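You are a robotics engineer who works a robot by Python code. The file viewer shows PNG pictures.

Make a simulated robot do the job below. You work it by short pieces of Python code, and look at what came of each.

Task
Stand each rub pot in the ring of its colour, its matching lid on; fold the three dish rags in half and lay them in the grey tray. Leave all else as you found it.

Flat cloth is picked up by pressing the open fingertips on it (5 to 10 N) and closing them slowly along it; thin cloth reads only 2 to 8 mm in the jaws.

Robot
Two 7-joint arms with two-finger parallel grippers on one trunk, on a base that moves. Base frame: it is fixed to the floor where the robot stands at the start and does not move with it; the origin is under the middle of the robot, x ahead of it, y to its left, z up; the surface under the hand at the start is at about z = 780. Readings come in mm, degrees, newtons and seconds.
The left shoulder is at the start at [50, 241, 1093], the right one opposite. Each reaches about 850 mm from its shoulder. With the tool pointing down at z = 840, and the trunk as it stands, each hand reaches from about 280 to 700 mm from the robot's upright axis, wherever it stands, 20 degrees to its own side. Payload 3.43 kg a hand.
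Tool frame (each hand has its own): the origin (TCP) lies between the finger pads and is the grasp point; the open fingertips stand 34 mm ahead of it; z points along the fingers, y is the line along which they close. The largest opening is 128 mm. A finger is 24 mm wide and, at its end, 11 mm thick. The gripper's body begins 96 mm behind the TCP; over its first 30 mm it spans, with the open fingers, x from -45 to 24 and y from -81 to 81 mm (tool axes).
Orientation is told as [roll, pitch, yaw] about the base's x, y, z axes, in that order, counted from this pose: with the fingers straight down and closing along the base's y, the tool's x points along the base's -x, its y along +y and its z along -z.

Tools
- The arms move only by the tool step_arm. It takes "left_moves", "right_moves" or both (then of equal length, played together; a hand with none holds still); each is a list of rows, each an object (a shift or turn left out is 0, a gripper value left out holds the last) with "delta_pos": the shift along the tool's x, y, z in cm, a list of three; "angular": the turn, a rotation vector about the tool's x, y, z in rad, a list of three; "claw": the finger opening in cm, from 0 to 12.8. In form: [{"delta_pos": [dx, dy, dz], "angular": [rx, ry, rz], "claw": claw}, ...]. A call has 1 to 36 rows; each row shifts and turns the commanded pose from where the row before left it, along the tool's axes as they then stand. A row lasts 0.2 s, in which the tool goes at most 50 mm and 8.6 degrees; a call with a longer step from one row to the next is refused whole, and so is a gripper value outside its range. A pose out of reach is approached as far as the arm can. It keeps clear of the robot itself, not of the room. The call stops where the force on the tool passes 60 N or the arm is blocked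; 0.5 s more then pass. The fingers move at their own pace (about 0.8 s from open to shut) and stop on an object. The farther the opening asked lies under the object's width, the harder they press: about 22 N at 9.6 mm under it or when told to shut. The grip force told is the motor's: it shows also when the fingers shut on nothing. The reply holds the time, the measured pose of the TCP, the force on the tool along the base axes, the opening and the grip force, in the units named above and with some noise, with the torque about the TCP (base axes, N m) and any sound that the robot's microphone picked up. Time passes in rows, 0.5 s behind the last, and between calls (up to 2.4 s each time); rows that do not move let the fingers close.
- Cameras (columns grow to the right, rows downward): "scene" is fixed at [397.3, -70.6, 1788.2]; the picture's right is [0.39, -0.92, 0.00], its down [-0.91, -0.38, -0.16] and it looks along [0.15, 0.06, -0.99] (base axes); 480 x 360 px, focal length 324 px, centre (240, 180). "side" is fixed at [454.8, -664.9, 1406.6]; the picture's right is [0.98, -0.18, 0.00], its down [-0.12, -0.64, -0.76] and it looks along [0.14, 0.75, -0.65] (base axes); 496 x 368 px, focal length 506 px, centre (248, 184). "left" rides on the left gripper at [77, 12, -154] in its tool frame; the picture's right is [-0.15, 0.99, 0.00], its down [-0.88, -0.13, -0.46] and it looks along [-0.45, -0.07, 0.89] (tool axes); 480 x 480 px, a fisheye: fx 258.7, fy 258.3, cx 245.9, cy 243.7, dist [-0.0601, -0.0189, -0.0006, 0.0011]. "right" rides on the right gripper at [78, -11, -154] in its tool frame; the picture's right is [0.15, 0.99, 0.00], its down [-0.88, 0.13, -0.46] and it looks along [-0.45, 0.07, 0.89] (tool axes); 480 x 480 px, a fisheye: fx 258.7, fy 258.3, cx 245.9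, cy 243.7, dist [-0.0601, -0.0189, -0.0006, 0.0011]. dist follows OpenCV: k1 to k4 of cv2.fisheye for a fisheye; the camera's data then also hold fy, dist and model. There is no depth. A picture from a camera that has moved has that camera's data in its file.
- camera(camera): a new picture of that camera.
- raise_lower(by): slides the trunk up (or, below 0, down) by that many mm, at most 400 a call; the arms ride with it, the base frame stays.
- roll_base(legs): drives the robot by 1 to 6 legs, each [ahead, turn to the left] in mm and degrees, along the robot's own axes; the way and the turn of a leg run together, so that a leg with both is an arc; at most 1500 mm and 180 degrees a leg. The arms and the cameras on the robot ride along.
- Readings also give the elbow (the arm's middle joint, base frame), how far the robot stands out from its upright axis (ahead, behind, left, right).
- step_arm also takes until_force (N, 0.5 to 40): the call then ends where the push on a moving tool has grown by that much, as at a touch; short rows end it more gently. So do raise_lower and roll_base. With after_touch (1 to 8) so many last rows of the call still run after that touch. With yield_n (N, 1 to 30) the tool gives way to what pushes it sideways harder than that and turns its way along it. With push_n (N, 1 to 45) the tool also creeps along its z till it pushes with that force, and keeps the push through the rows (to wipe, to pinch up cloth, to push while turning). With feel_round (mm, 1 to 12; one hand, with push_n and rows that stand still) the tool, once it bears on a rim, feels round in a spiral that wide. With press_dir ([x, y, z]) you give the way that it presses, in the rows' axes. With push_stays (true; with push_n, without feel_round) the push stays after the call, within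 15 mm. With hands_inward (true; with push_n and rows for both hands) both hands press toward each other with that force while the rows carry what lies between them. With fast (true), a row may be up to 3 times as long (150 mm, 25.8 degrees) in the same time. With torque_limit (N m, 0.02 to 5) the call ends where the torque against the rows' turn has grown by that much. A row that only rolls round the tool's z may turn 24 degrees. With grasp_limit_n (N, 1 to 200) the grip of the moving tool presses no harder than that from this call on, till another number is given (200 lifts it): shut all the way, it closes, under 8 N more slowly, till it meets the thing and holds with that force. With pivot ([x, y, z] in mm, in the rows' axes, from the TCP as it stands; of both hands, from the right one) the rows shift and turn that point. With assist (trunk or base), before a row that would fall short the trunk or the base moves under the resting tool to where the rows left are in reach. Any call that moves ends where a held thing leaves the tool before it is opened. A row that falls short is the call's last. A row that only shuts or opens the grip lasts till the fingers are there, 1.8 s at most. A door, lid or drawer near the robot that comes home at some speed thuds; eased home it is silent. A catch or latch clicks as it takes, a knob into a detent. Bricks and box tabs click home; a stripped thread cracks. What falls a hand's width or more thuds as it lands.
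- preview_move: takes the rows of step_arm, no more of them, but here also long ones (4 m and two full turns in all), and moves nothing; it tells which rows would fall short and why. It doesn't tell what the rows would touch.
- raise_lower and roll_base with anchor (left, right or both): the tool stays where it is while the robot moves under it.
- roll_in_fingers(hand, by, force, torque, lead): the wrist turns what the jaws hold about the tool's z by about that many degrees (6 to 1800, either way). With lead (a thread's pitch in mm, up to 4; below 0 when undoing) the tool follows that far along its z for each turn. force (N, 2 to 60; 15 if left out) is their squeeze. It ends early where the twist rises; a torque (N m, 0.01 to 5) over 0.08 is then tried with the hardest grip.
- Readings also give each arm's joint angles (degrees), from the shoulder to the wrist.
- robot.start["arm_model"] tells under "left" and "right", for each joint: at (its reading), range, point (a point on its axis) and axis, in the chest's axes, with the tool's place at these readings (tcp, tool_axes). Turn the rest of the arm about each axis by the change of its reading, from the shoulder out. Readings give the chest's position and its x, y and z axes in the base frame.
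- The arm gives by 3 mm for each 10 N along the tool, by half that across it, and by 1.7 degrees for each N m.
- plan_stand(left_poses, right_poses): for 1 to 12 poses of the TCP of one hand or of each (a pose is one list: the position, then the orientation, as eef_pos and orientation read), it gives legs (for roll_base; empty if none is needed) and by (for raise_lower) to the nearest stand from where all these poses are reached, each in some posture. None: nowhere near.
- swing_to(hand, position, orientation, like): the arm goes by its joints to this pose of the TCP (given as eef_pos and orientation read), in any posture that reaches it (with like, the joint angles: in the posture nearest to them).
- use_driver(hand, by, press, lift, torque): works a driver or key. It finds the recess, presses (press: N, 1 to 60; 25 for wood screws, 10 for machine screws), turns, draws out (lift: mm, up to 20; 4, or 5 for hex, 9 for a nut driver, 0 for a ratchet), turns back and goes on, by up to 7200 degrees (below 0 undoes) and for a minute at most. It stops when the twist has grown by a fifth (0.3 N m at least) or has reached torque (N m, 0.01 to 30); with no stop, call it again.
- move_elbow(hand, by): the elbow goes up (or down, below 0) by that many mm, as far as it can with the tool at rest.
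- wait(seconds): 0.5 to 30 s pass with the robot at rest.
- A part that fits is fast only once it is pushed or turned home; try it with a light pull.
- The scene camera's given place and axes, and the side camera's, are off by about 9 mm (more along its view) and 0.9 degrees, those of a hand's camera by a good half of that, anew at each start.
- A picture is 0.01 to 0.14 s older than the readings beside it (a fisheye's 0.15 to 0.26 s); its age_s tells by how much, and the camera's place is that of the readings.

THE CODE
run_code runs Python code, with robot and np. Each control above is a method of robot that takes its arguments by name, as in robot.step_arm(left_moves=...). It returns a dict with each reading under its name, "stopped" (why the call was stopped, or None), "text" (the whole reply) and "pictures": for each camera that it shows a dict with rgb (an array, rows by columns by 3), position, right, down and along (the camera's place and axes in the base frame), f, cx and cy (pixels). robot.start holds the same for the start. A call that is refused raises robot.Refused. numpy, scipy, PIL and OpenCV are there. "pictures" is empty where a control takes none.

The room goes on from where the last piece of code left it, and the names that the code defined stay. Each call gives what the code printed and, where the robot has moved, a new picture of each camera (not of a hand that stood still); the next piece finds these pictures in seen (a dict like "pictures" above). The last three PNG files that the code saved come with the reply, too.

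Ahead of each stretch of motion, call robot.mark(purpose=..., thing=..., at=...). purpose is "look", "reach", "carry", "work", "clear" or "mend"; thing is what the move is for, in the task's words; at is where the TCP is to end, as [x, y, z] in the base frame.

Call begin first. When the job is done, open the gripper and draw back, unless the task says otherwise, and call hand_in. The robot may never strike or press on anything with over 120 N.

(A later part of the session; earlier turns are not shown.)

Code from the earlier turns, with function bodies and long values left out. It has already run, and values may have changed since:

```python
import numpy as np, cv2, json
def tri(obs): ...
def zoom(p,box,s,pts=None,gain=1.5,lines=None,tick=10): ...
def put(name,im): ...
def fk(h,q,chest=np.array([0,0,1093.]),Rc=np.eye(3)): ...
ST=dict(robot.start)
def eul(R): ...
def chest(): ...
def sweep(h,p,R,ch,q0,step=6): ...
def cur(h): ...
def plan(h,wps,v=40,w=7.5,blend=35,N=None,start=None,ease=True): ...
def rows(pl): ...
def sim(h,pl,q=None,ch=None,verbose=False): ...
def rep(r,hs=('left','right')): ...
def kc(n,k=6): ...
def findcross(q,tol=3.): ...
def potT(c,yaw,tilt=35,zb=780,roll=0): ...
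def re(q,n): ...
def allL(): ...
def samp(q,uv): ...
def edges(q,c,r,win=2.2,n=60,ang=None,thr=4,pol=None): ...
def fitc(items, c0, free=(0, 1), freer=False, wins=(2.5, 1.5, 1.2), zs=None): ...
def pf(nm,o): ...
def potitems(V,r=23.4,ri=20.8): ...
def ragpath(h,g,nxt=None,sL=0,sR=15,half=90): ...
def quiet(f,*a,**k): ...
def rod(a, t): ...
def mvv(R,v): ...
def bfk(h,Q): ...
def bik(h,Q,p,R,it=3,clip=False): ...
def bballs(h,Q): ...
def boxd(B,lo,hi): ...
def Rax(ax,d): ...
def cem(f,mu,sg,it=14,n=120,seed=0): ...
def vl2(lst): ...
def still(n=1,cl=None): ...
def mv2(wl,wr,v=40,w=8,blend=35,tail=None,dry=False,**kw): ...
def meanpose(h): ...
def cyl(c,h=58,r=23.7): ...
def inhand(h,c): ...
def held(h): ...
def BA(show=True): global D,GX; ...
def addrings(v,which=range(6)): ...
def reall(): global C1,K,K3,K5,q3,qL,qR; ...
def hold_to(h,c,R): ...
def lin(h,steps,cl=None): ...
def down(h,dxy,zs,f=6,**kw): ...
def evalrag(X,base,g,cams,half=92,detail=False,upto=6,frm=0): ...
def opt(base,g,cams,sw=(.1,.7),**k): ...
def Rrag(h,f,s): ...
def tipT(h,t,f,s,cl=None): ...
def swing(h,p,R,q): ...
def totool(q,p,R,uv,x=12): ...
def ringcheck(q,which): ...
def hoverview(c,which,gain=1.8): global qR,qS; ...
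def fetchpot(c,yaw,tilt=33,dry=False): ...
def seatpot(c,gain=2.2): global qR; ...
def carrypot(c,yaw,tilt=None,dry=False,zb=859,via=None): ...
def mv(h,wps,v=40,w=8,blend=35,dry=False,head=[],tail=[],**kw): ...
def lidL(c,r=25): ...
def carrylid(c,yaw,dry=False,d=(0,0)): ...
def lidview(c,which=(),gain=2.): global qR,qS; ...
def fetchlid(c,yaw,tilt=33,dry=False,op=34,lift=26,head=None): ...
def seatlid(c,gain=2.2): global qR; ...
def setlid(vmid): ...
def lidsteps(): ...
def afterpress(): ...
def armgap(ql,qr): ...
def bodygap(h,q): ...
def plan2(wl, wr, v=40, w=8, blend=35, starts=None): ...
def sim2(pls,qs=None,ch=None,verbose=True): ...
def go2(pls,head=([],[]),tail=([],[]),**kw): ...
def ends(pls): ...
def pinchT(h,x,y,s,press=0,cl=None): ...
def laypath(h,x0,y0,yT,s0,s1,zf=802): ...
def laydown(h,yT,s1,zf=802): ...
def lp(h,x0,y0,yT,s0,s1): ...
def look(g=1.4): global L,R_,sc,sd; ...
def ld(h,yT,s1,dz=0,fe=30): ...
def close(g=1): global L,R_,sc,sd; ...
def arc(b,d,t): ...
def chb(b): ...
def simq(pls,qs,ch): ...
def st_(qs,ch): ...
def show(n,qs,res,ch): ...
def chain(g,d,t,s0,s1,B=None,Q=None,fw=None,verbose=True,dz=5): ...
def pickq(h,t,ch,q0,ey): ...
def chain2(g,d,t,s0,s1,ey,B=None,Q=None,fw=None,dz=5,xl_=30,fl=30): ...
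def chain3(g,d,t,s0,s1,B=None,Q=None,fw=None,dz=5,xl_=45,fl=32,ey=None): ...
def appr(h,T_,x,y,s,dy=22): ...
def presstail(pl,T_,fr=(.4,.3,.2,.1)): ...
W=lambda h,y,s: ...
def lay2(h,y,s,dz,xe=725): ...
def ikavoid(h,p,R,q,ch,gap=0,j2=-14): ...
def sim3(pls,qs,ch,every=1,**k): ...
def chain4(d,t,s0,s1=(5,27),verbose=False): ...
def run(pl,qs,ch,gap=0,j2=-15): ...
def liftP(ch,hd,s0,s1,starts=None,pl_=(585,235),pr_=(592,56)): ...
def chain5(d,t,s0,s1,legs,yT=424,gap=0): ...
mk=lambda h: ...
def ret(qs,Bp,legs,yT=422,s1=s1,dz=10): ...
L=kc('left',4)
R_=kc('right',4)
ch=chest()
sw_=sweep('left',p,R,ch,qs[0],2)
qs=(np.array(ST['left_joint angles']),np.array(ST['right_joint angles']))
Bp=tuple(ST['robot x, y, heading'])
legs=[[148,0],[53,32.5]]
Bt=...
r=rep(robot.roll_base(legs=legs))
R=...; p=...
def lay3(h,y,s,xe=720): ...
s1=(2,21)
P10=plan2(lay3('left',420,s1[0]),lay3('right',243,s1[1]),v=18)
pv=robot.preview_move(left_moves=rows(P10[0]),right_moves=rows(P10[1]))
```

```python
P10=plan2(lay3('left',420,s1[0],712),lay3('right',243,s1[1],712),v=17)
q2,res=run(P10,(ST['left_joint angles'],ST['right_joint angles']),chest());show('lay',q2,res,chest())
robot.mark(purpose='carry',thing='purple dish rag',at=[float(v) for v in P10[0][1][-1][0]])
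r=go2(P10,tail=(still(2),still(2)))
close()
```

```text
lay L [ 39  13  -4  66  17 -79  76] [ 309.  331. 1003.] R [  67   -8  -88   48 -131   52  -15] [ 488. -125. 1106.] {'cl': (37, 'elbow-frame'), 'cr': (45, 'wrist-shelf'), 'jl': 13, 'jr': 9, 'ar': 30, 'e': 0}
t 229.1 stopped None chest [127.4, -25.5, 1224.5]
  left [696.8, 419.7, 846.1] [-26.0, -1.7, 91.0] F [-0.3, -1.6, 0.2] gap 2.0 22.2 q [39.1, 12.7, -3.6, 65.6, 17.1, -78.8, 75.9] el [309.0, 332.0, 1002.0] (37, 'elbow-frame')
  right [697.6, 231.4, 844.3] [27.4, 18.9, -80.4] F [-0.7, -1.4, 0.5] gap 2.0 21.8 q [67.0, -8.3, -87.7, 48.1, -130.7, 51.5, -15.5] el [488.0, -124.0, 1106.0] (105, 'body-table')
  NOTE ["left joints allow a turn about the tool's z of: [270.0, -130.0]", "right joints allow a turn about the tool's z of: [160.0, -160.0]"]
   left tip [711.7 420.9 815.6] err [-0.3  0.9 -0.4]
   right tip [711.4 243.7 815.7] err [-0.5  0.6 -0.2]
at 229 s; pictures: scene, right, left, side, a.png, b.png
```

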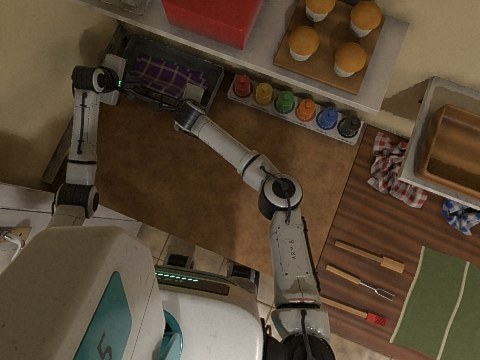

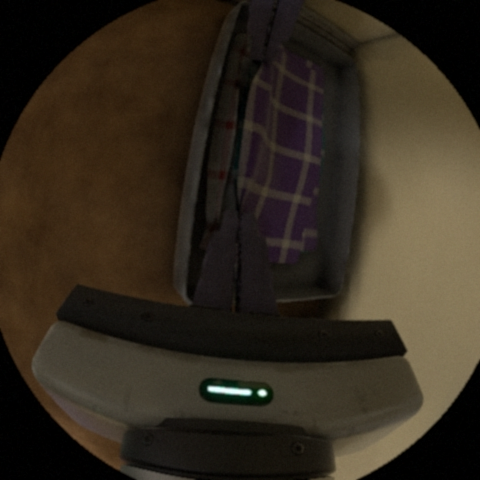

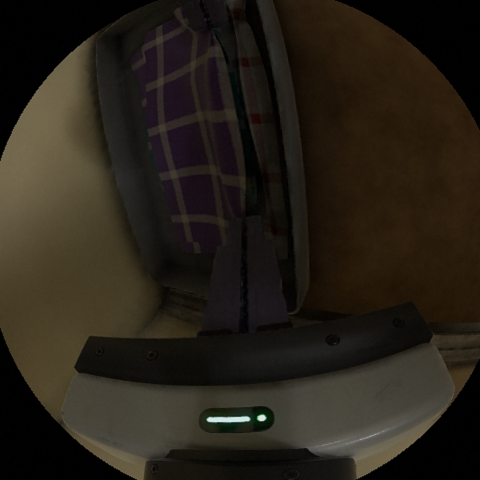

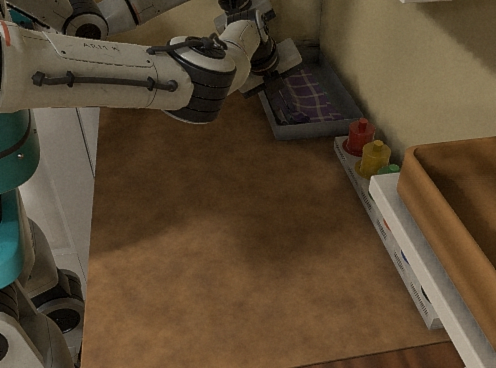

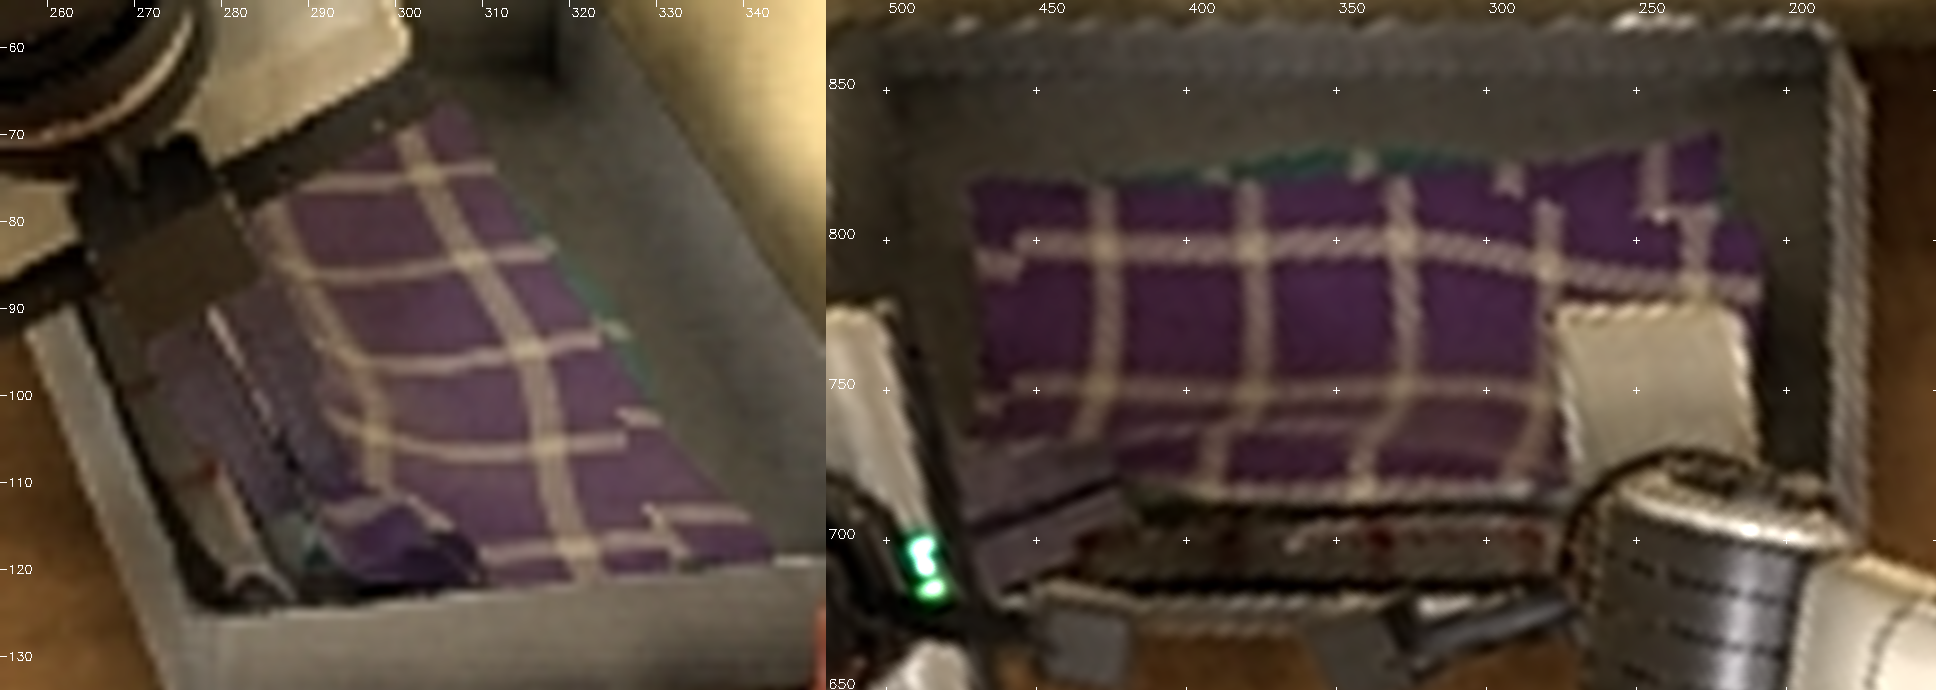

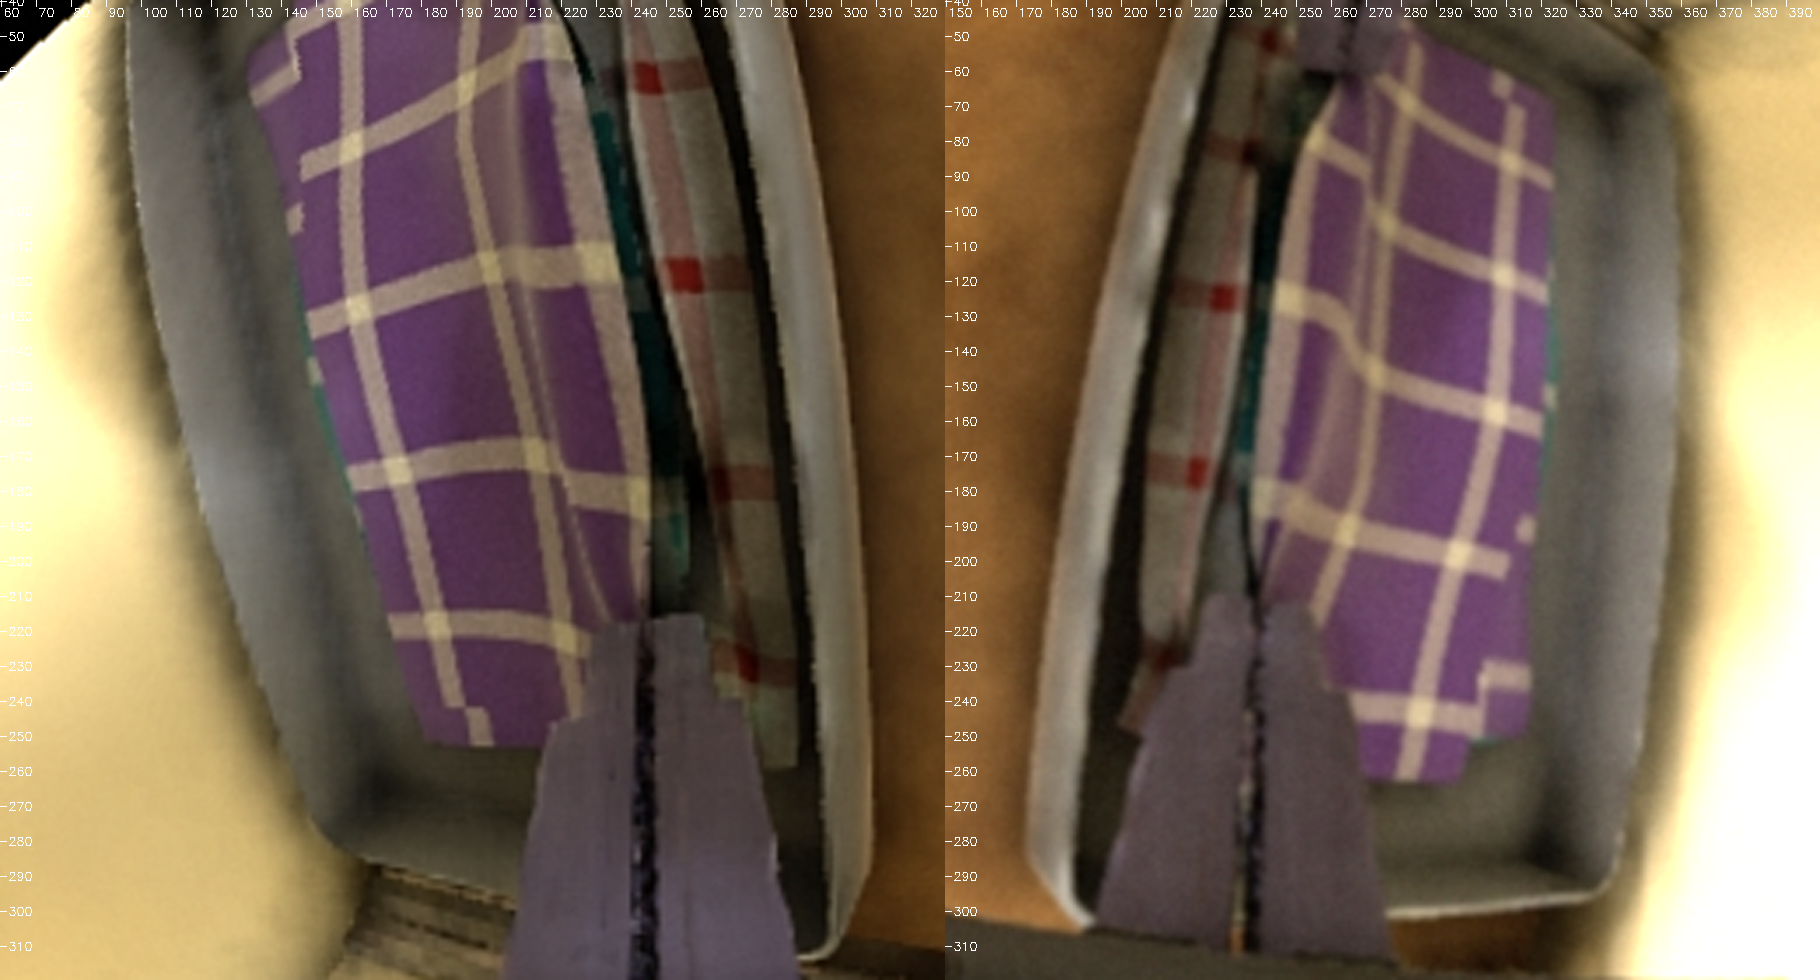

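```python
sd=kc('side',16)
put('a.png',zoom(sd,(270,85,350,130),20,gain=3.0))
put('b.png',np.hstack([zoom(R_,(215,150,335,285),7,gain=4),zoom(L,(120,0,260,135),7,gain=4)]))
for n,o in(('top corner',[(R_,(296.5,263)),(L,(178,8))]),('bottom corner',[(R_,(315,249)),(L,(140,43))]),('top dot5',[(R_,(285.5,243.5)),(sd,(321,117.7))]),('top dot4',[(R_,(296.5,198)),(sd,(317,106)),(L,(159.5,78.5))]),('rowB 4',[(R_,(264.5,191.5)),(sd,(297.3,104.5)),(L,(192.5,65))])):
    print(n,tri(o))
```

```text
top corner (array([735.99000072, 223.07669735, 845.40989125]), [array([-18.2,  -7. ]), array([-20.5,   1.8])])
bottom corner (array([798.60699679, 227.47468642, 813.30989413]), [array([-5.8, -0.7]), array([-6.2,  2. ])])
top dot5 (array([782.53525222, 228.11887655, 793.06576442]), [array([-0.1, -0. ]), array([ 0., -0.])])
top dot4 (array([787.51440789, 275.9598614 , 794.28043673]), [array([-0.3,  1.4]), array([ 0.1, -0.4]), array([0.8, 0.8])])
rowB 4 (array([741.78345321, 276.29886961, 802.39203894]), [array([-0. , -0.5]), array([ 0.4, -0.2]), array([ 0.9, -0.7])])
at 229 s; pictures: a.png, b.png
```

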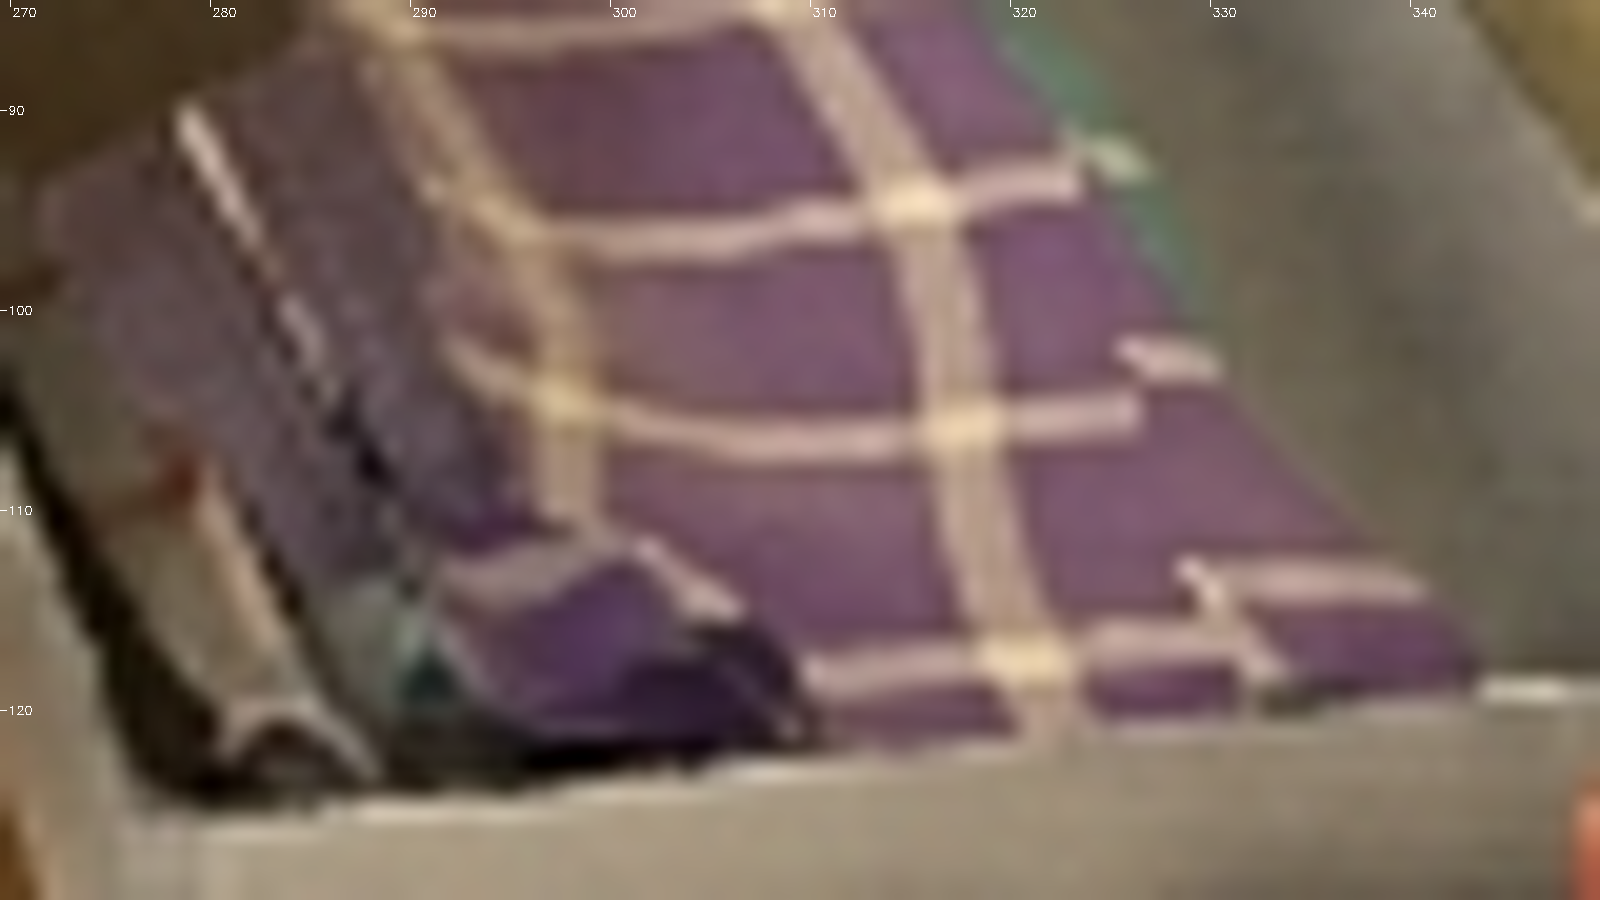

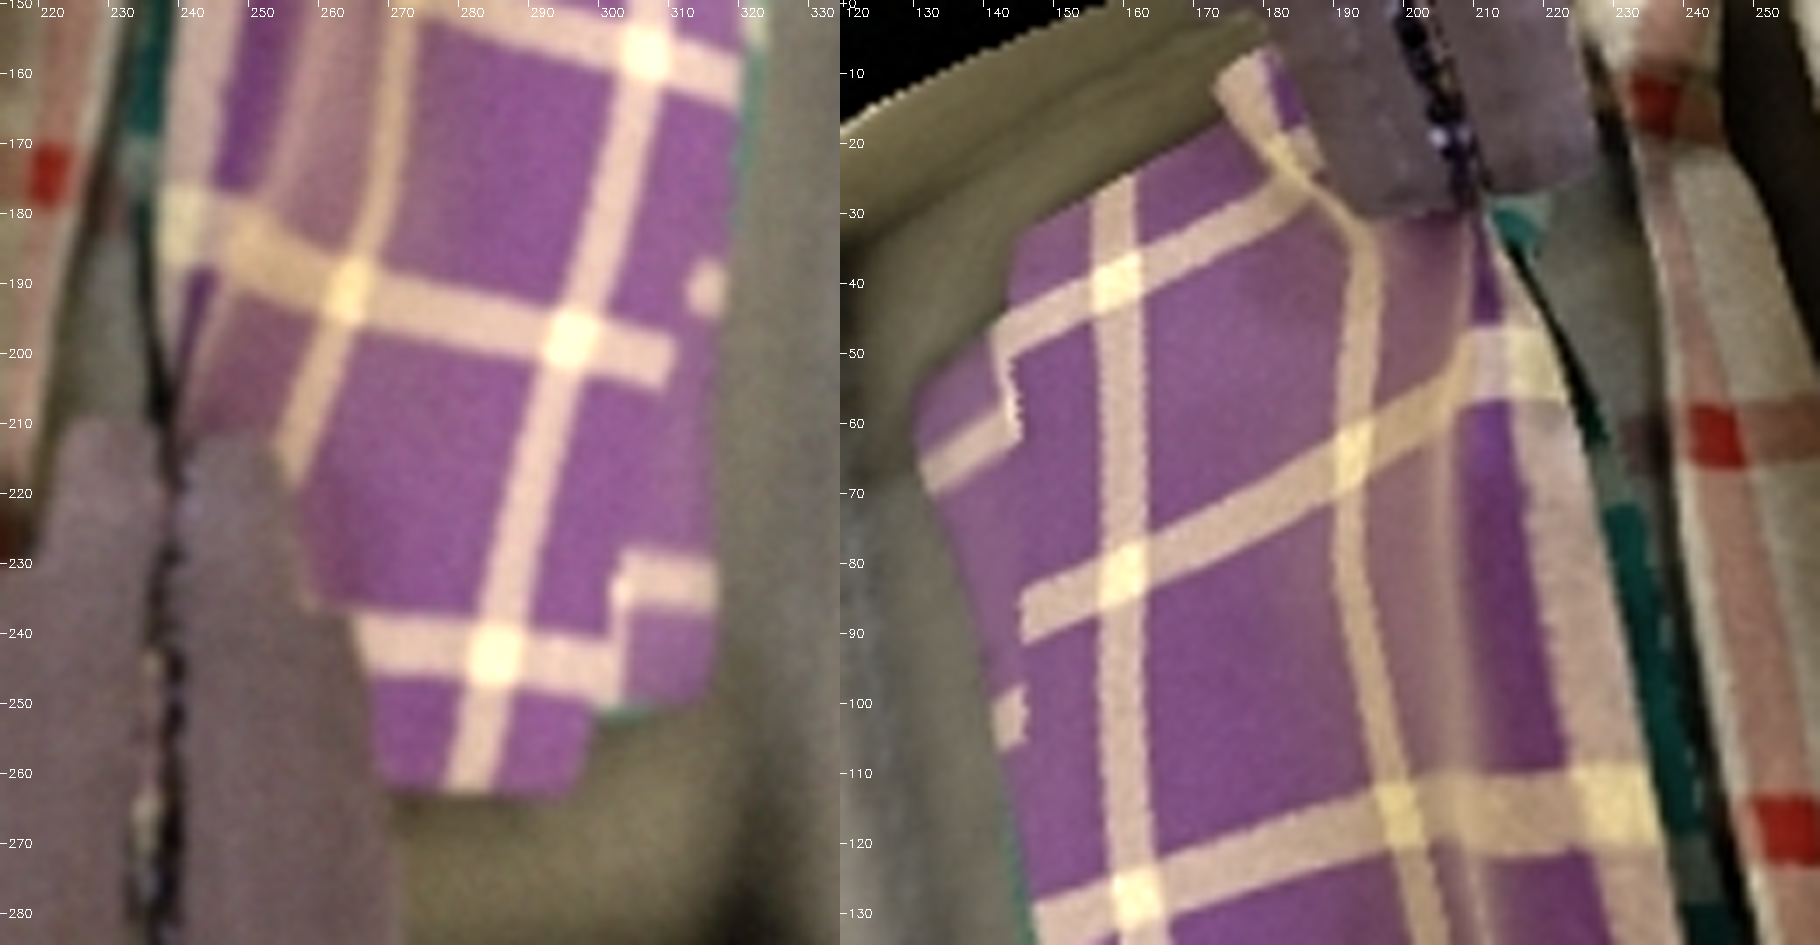

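```python
def up3(h,y,s,xt,zt):
    return [tipT(h,(755,y,846),34,s)+(20,),tipT(h,(802,y,884),42,s)+(20,),tipT(h,(xt,y,zt),46,s)]
P11=plan2(up3('left',420,s1[0],836,905),up3('right',243,s1[1],837,904),v=18)
q2,res=run(P11,(ST['left_joint angles'],ST['right_joint angles']),chest());show('up',q2,res,chest())
robot.mark(purpose='mend',thing='purple dish rag',at=[float(v) for v in P11[0][1][-1][0]])
r=go2(P11,tail=(still(2),still(2)))
sd=kc('side',12);R_=kc('right',6);L=kc('left',6);sc=kc('scene',8)
put('a.png',zoom(sd,(290,40,370,130),11,gain=2.6))
put('b.png',np.hstack([zoom(L,(160,0,380,280),3.5,gain=3.2),zoom(R_,(110,40,300,320),3.5,gain=3.2)]))
```

```text
up L [ 51   9  -2  51  19 -58  72] [ 358.  322. 1049.] R [  74  -14  -90   30 -139   39  -20] [ 485.  -93. 1142.] {'cl': (37, 'elbow-frame'), 'cr': (56, 'body-back'), 'jl': 32, 'jr': 9, 'ar': 33, 'e': 0}
t 231.8 stopped None chest [127.4, -25.5, 1224.5]
  left [811.2, 417.8, 928.5] [-45.9, -1.5, 91.5] F [-1.7, 1.1, -0.1] gap 2.0 22.6 q [51.2, 8.5, -1.8, 51.0, 18.7, -57.8, 71.8] el [358.0, 321.0, 1048.0] (56, 'box-wallL')
  right [813.7, 230.8, 926.8] [48.1, 14.5, -74.6] F [-2.2, -2.7, -0.8] gap 2.0 22.0 q [73.9, -14.0, -90.0, 30.8, -139.2, 39.6, -19.0] el [486.0, -94.0, 1142.0] (57, 'body-back')
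  NOTE ["left joints allow a turn about the tool's z of: [270.0, -140.0]", "right joints allow a turn about the tool's z of: [140.0, -160.0]"]
   left tip [835.6 419.1 904.8] err [-0.4 -1.  -0.1]
   right tip [836.6 243.  904.8] err [-0.5 -0.   0.8]
at 233 s; pictures: scene, right, left, side, a.png, b.png
```

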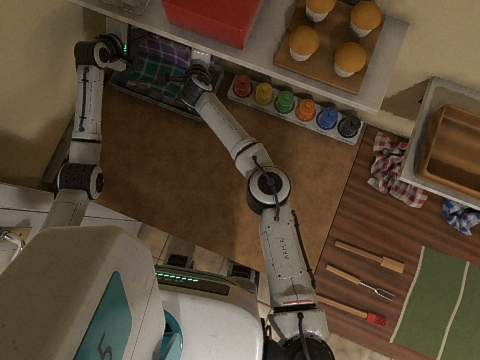

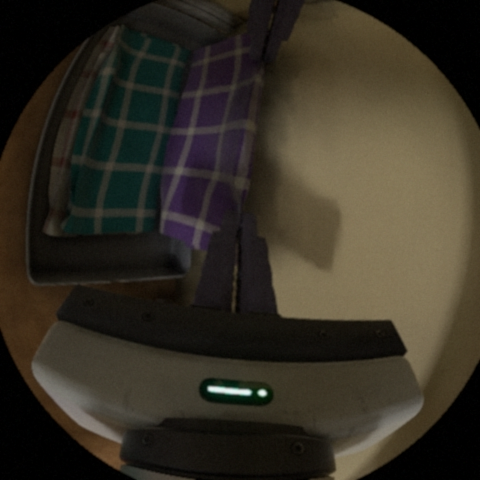

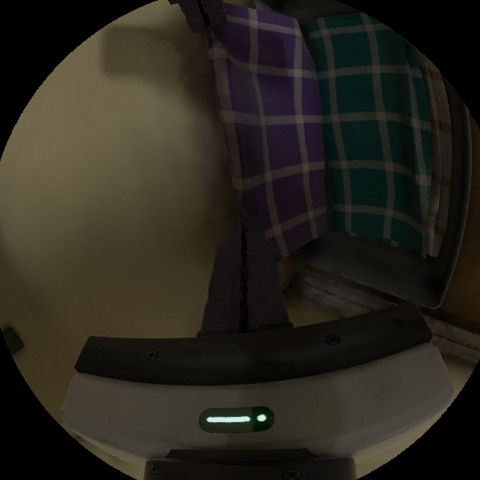

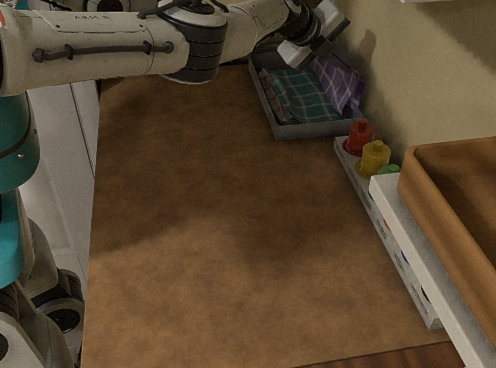

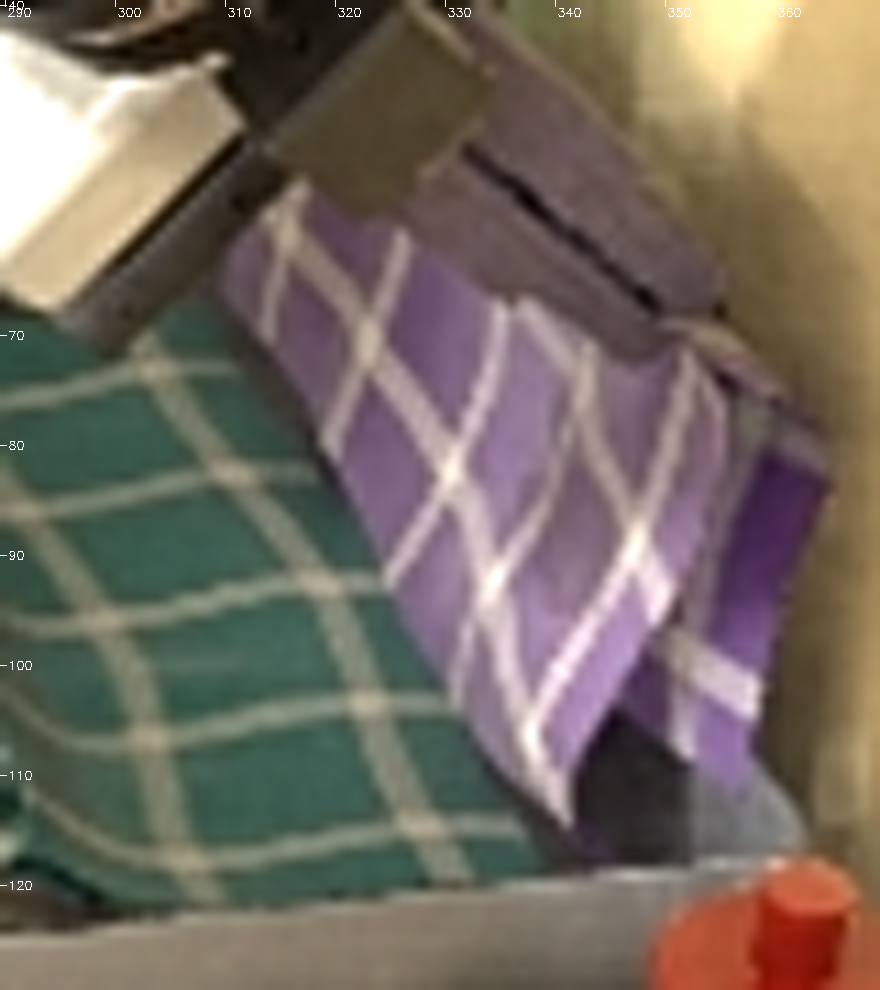

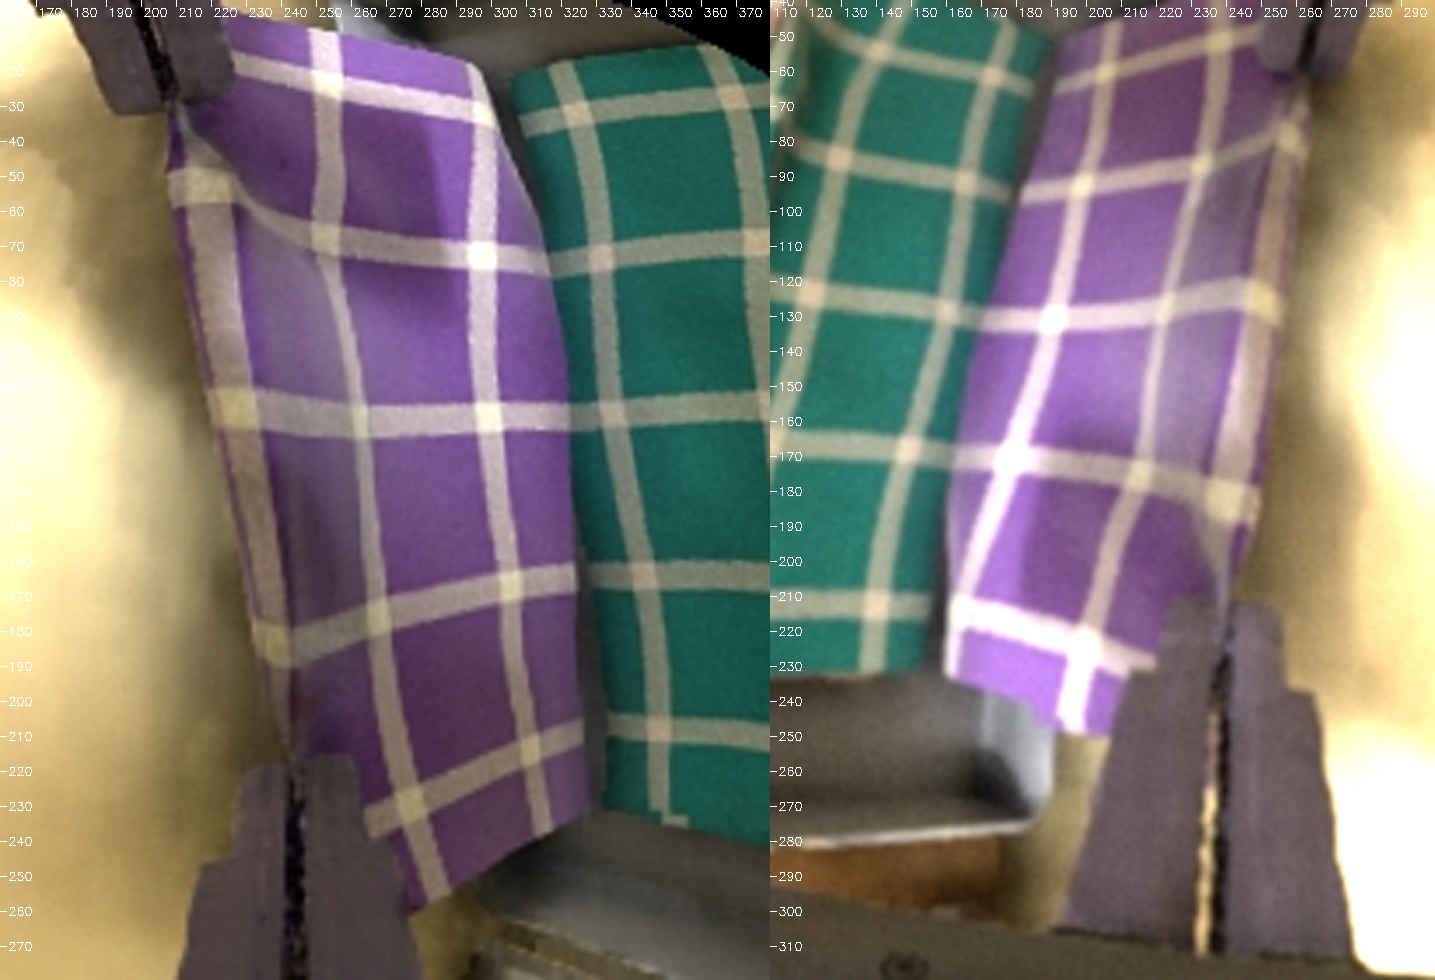

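```python
print('far corner',tri([(sd,(356.5,112)),(R_,(183.5,248))]),'near-left',tri([(L,(327,228)),(R_,(192,49))]))
def dn3(h,y,s,xe):
    return [tipT(h,(821,y,884),45,s)+(12,),tipT(h,(xe+38,y,840),38,s)+(20,),tipT(h,(xe,y,815),30,s)]
P12=plan2(dn3('left',420,s1[0],728),dn3('right',243,s1[1],737),v=14)
q2,res=run(P12,(ST['left_joint angles'],ST['right_joint angles']),chest());show('dn',q2,res,chest())
robot.mark(purpose='mend',thing='purple dish rag',at=[float(v) for v in P12[0][1][-1][0]])
r=go2(P12,tail=(still(2),still(2)))
close()
```

```text
far corner (array([852.09271567, 205.0121681 , 813.60981942]), [array([-0.3,  0.2]), array([0.6, 0. ])]) near-left (array([813.45696748, 453.94182866, 810.17412141]), [array([ 2.5, -0.2]), array([2.1, 0.2])])
   dn L [ 39  12  -3  65  17 -74  75] [309. 327. 999.] R [  67  -10  -89   43 -133   48  -16] [ 484. -116. 1107.] {'cl': (41, 'elbow-frame'), 'cr': (59, 'body-back'), 'jl': 32, 'jr': 9, 'ar': 32, 'e': 0}
t 235.4 stopped None chest [127.3, -25.5, 1224.5]
  left [711.5, 418.8, 844.8] [-29.9, -1.8, 90.7] F [-1.2, 0.3, 1.3] gap 2.0 22.1 q [38.7, 11.5, -2.1, 64.4, 16.8, -73.8, 74.1] el [310.0, 326.0, 1000.1] (43, 'elbow-frame')
  right [721.6, 230.7, 841.9] [31.9, 17.7, -79.1] F [-1.1, -1.7, 0.8] gap 2.0 21.8 q [67.1, -10.3, -89.3, 42.7, -133.3, 47.6, -16.1] el [484.0, -115.0, 1107.0] (96, 'body-table')
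  NOTE ["left joints allow a turn about the tool's z of: [280.0, -130.0]", "right joints allow a turn about the tool's z of: [150.0, -160.0]"]
   left tip [728.4 419.9 815.3] err [ 0.5 -0.   0.4]
   right tip [737.6 242.7 814.4] err [ 0.5 -0.1 -0.6]
at 235 s; pictures: scene, right, left, side, a.png, b.png
```

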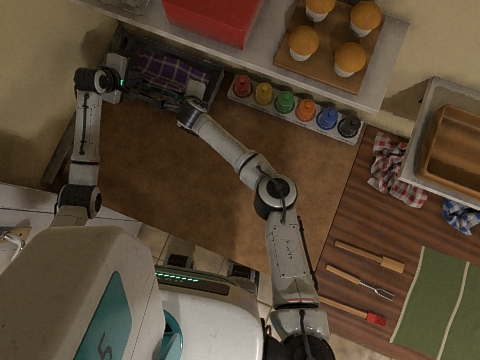

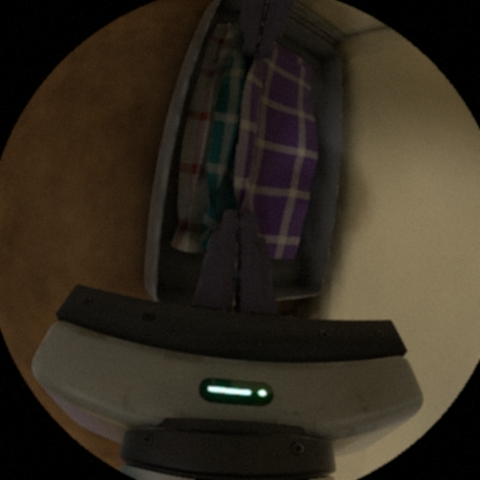

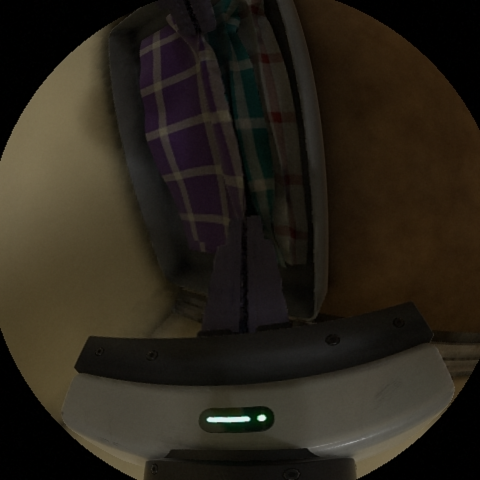

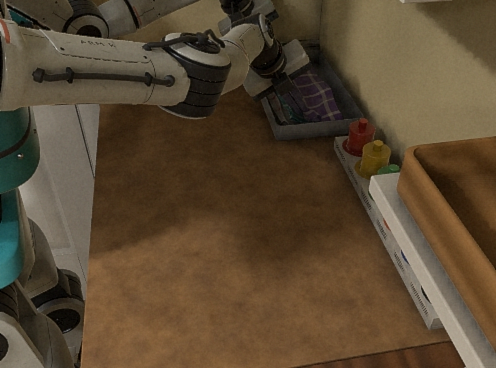

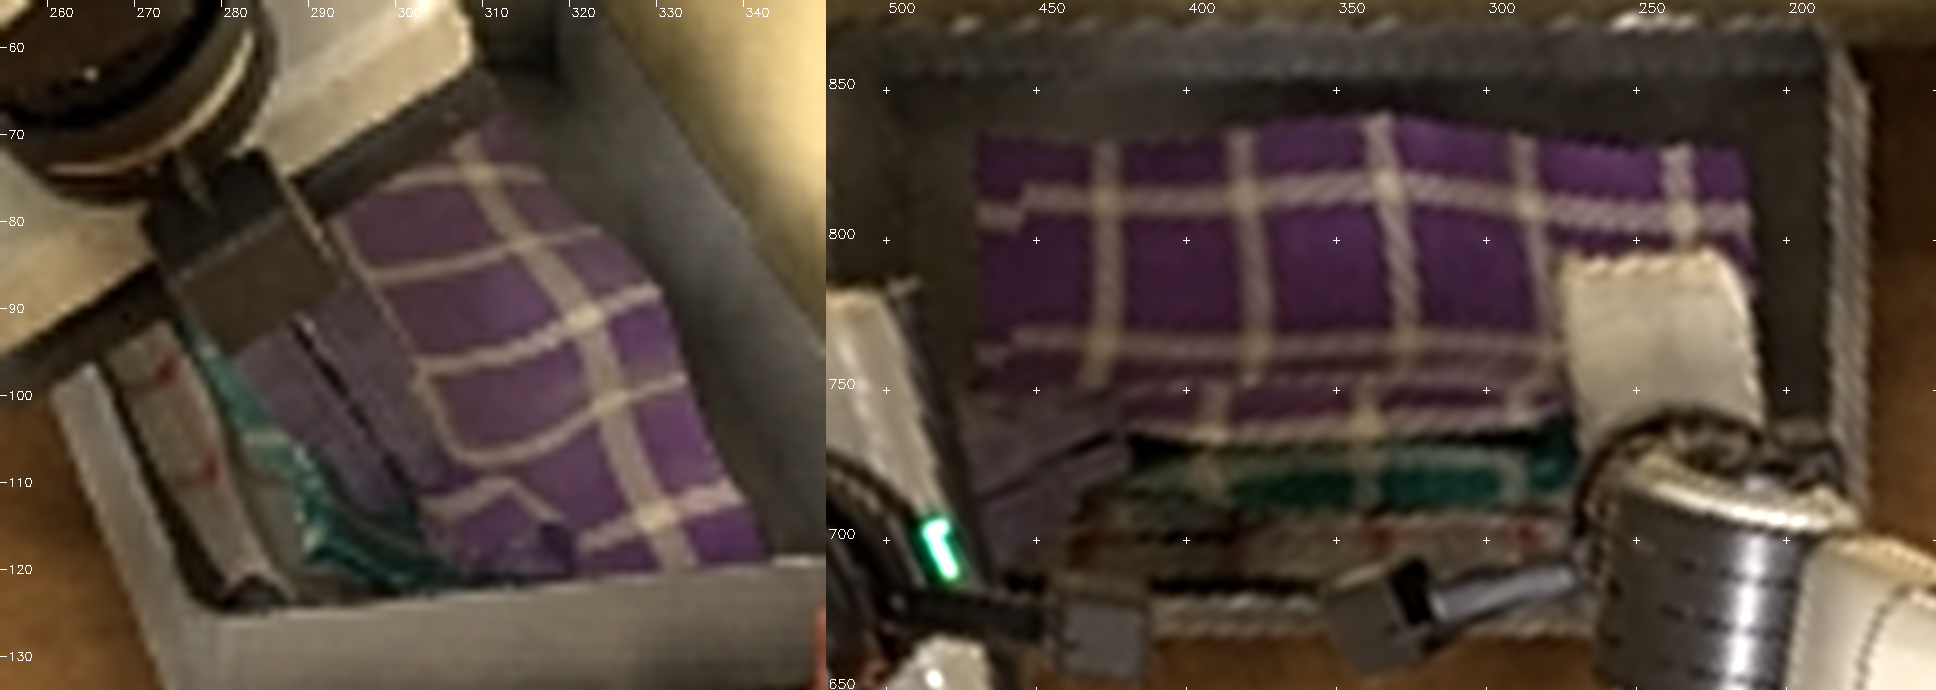

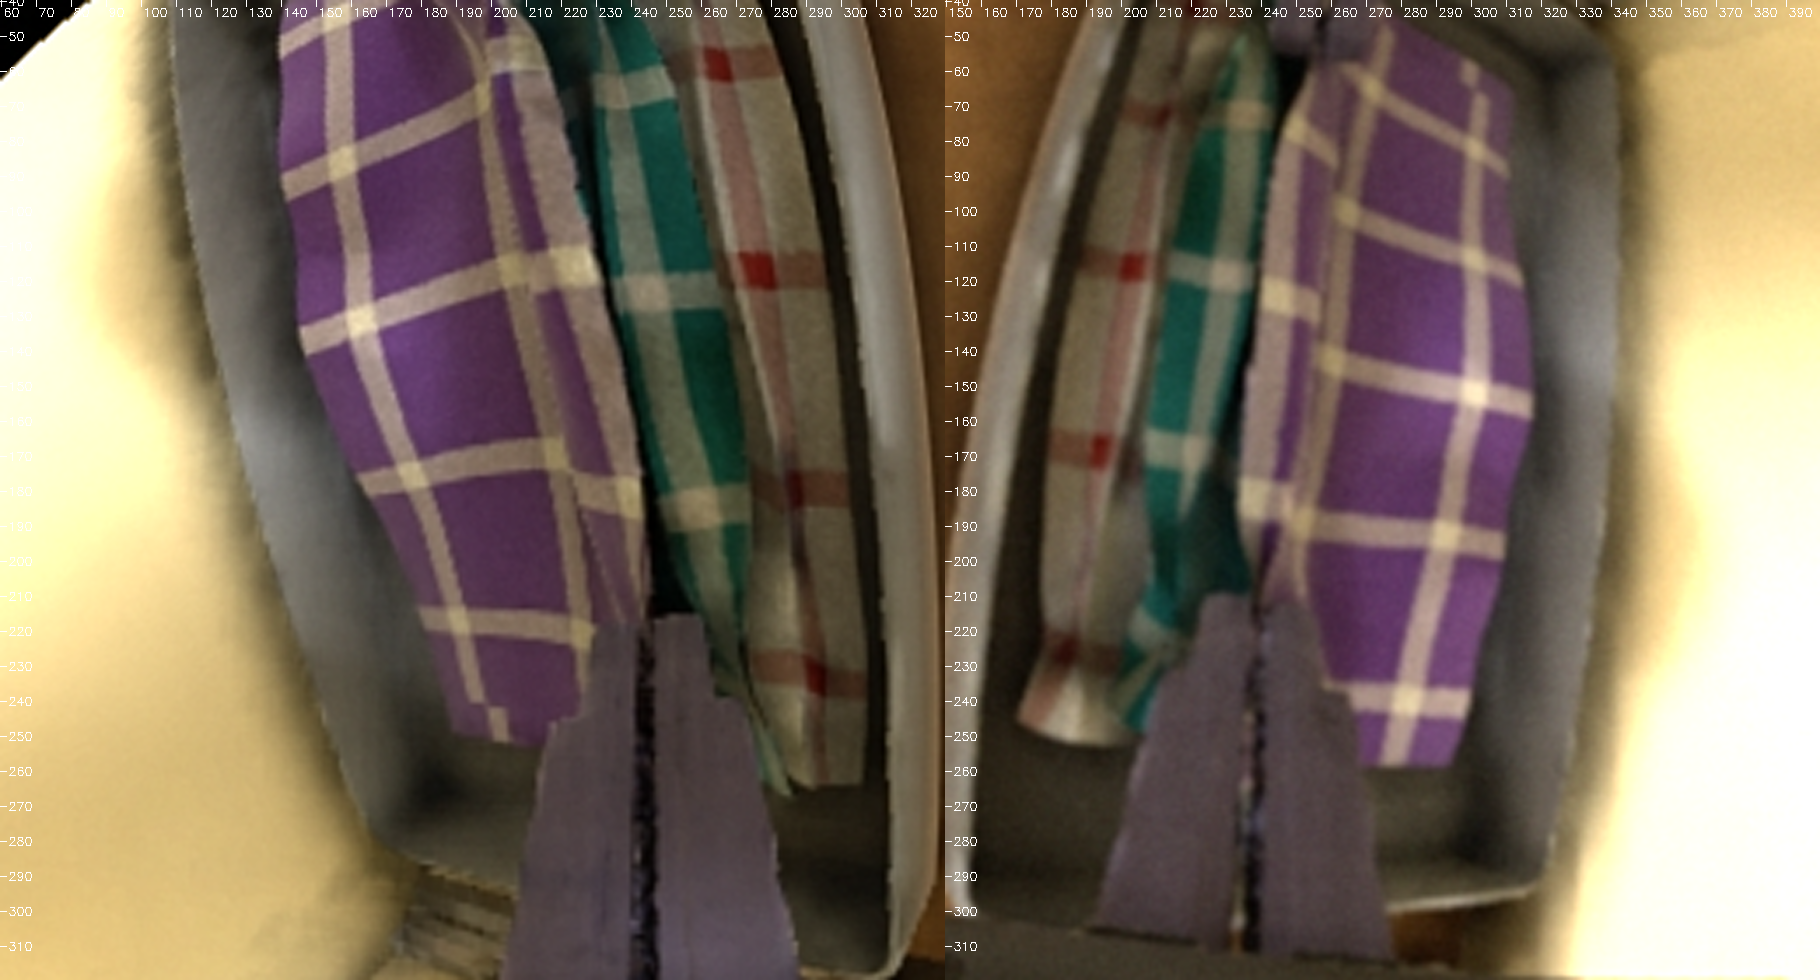

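```python
for n,o in(('dot1',[(L,(191,218)),(R_,(301,81.5)),(sd,(308.7,74.5))]),('dot2',[(L,(177,175)),(R_,(301,113.5)),(sd,(315,83))]),('dot3',[(L,(163,131)),(R_,(301,152)),(sd,(321.8,90.7))]),('dot4',[(L,(157.7,86)),(R_,(293,193)),(sd,(324.5,101))]),('dot5',[(R_,(281,240)),(sd,(330,114))]),
 ('e3',[(L,(145.5,137.5)),(R_,(317.5,155.5)),(sd,(330.5,88))]),('e4',[(L,(140.5,93)),(R_,(309.5,195.5)),(sd,(333.5,98))]),('e5',[(R_,(299,241)),(sd,(339,111.5))]),
 ('B2',[(L,(218,170)),(R_,(264.5,100.5))]),('B3',[(L,(205.5,116)),(R_,(260,143))]),('B4',[(L,(197,66)),(R_,(251,189))])):
    X,e=tri(o);print(n,X.round(1),e)
sd=kc('side',16)
put('a.png',zoom(sd,(275,70,350,130),17,gain=3.0))
```

```text
dot1 [810.1 424.7 792.1] [array([ 0.6, -1. ]), array([-0.1, -0.6]), array([ 0.3, -0.3])]
dot2 [811.8 376.1 794.8] [array([ 0.7, -0.5]), array([-0. , -0.1]), array([ 0.2, -0.3])]
dot3 [813.3 327.9 799.7] [array([-0.2, -0.5]), array([ 0.3, -0.6]), array([-0. ,  0.2])]
dot4 [806.1 280.6 801.7] [array([ 0.2, -0.7]), array([-0.2, -0.7]), array([ 0.3, -0.1])]
dot5 [802.7 230.2 798.5] [array([0.4, 0. ]), array([-0.1,  0.1])]
e3 [834.8 329.5 804.6] [array([ 0.6, -0.5]), array([ 0.3, -0.2]), array([ 0.1, -0.1])]
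e4 [826.5 281.2 806.9] [array([ 0.5, -0.2]), array([0.2, 0. ]), array([ 0.1, -0.1])]
e5 [823.7 231.2 802.7] [array([-0.4,  0. ]), array([ 0.1, -0.2])]
B2 [766.9 376.5 785.9] [array([ 0.6, -0.3]), array([ 0.6, -0.1])]
B3 [765.8 324.2 790.2] [array([ 0.5, -0.2]), array([ 0.5, -0. ])]
B4 [760.1 275.6 795.5] [array([ 1.2, -0.5]), array([ 1.1, -0.1])]
at 235 s; pictures: a.png
```

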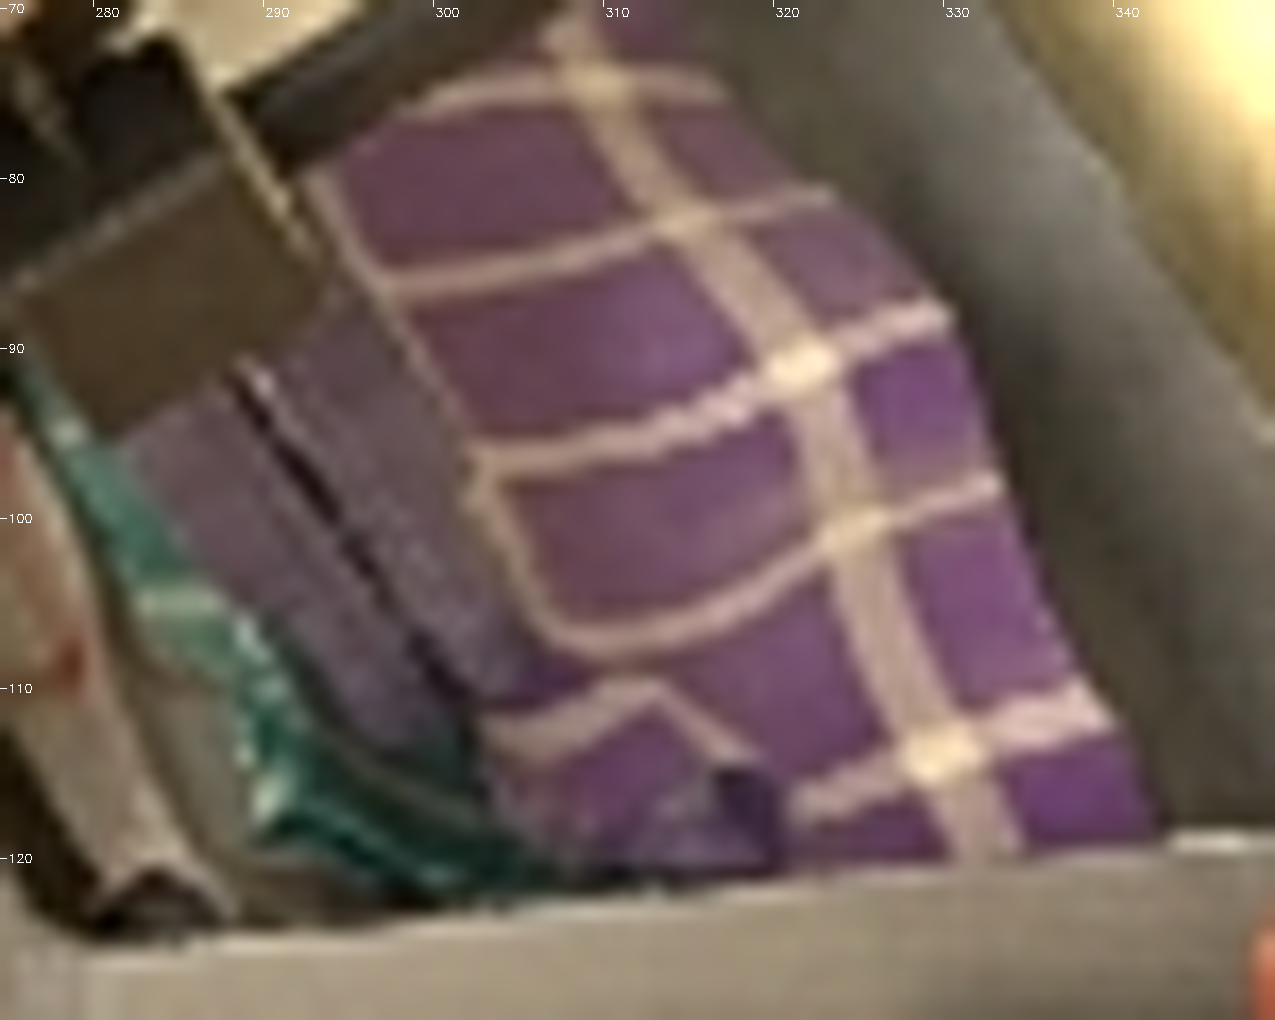

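```python
P13=plan2([tipT('left',(717,420,815),28,s1[0])],[tipT('right',(726,243,815),28,s1[1])],v=6,w=3)
robot.mark(purpose='mend',thing='purple dish rag',at=[float(v) for v in P13[0][1][-1][0]])
r=go2(P13,tail=(still(2),still(2)))
close()
```

```text
t 236.3 stopped None chest [127.4, -25.4, 1224.5]
  left [701.8, 419.2, 844.6] [-28.3, -1.6, 91.1] F [-0.4, 0.1, -1.1] gap 2.0 22.4 q [38.1, 11.8, -2.0, 66.0, 16.6, -76.5, 74.8] el [307.0, 327.0, 998.0] (41, 'elbow-frame')
  right [711.5, 230.7, 843.4] [29.4, 18.5, -79.9] F [-0.1, -0.8, 1.2] gap 2.0 21.6 q [67.2, -9.3, -88.4, 45.1, -131.4, 49.3, -16.3] el [486.0, -120.0, 1108.0] (101, 'body-table')
  NOTE ["left joints allow a turn about the tool's z of: [280.0, -130.0]", "right joints allow a turn about the tool's z of: [160.0, -160.0]"]
   left tip [717.9 420.3 814.7] err [ 0.8  0.4 -0.4]
   right tip [726.3 242.9 815.3] err [ 0.4 -0.1  0.4]
at 236 s; pictures: scene, right, left, side, a.png, b.png
```

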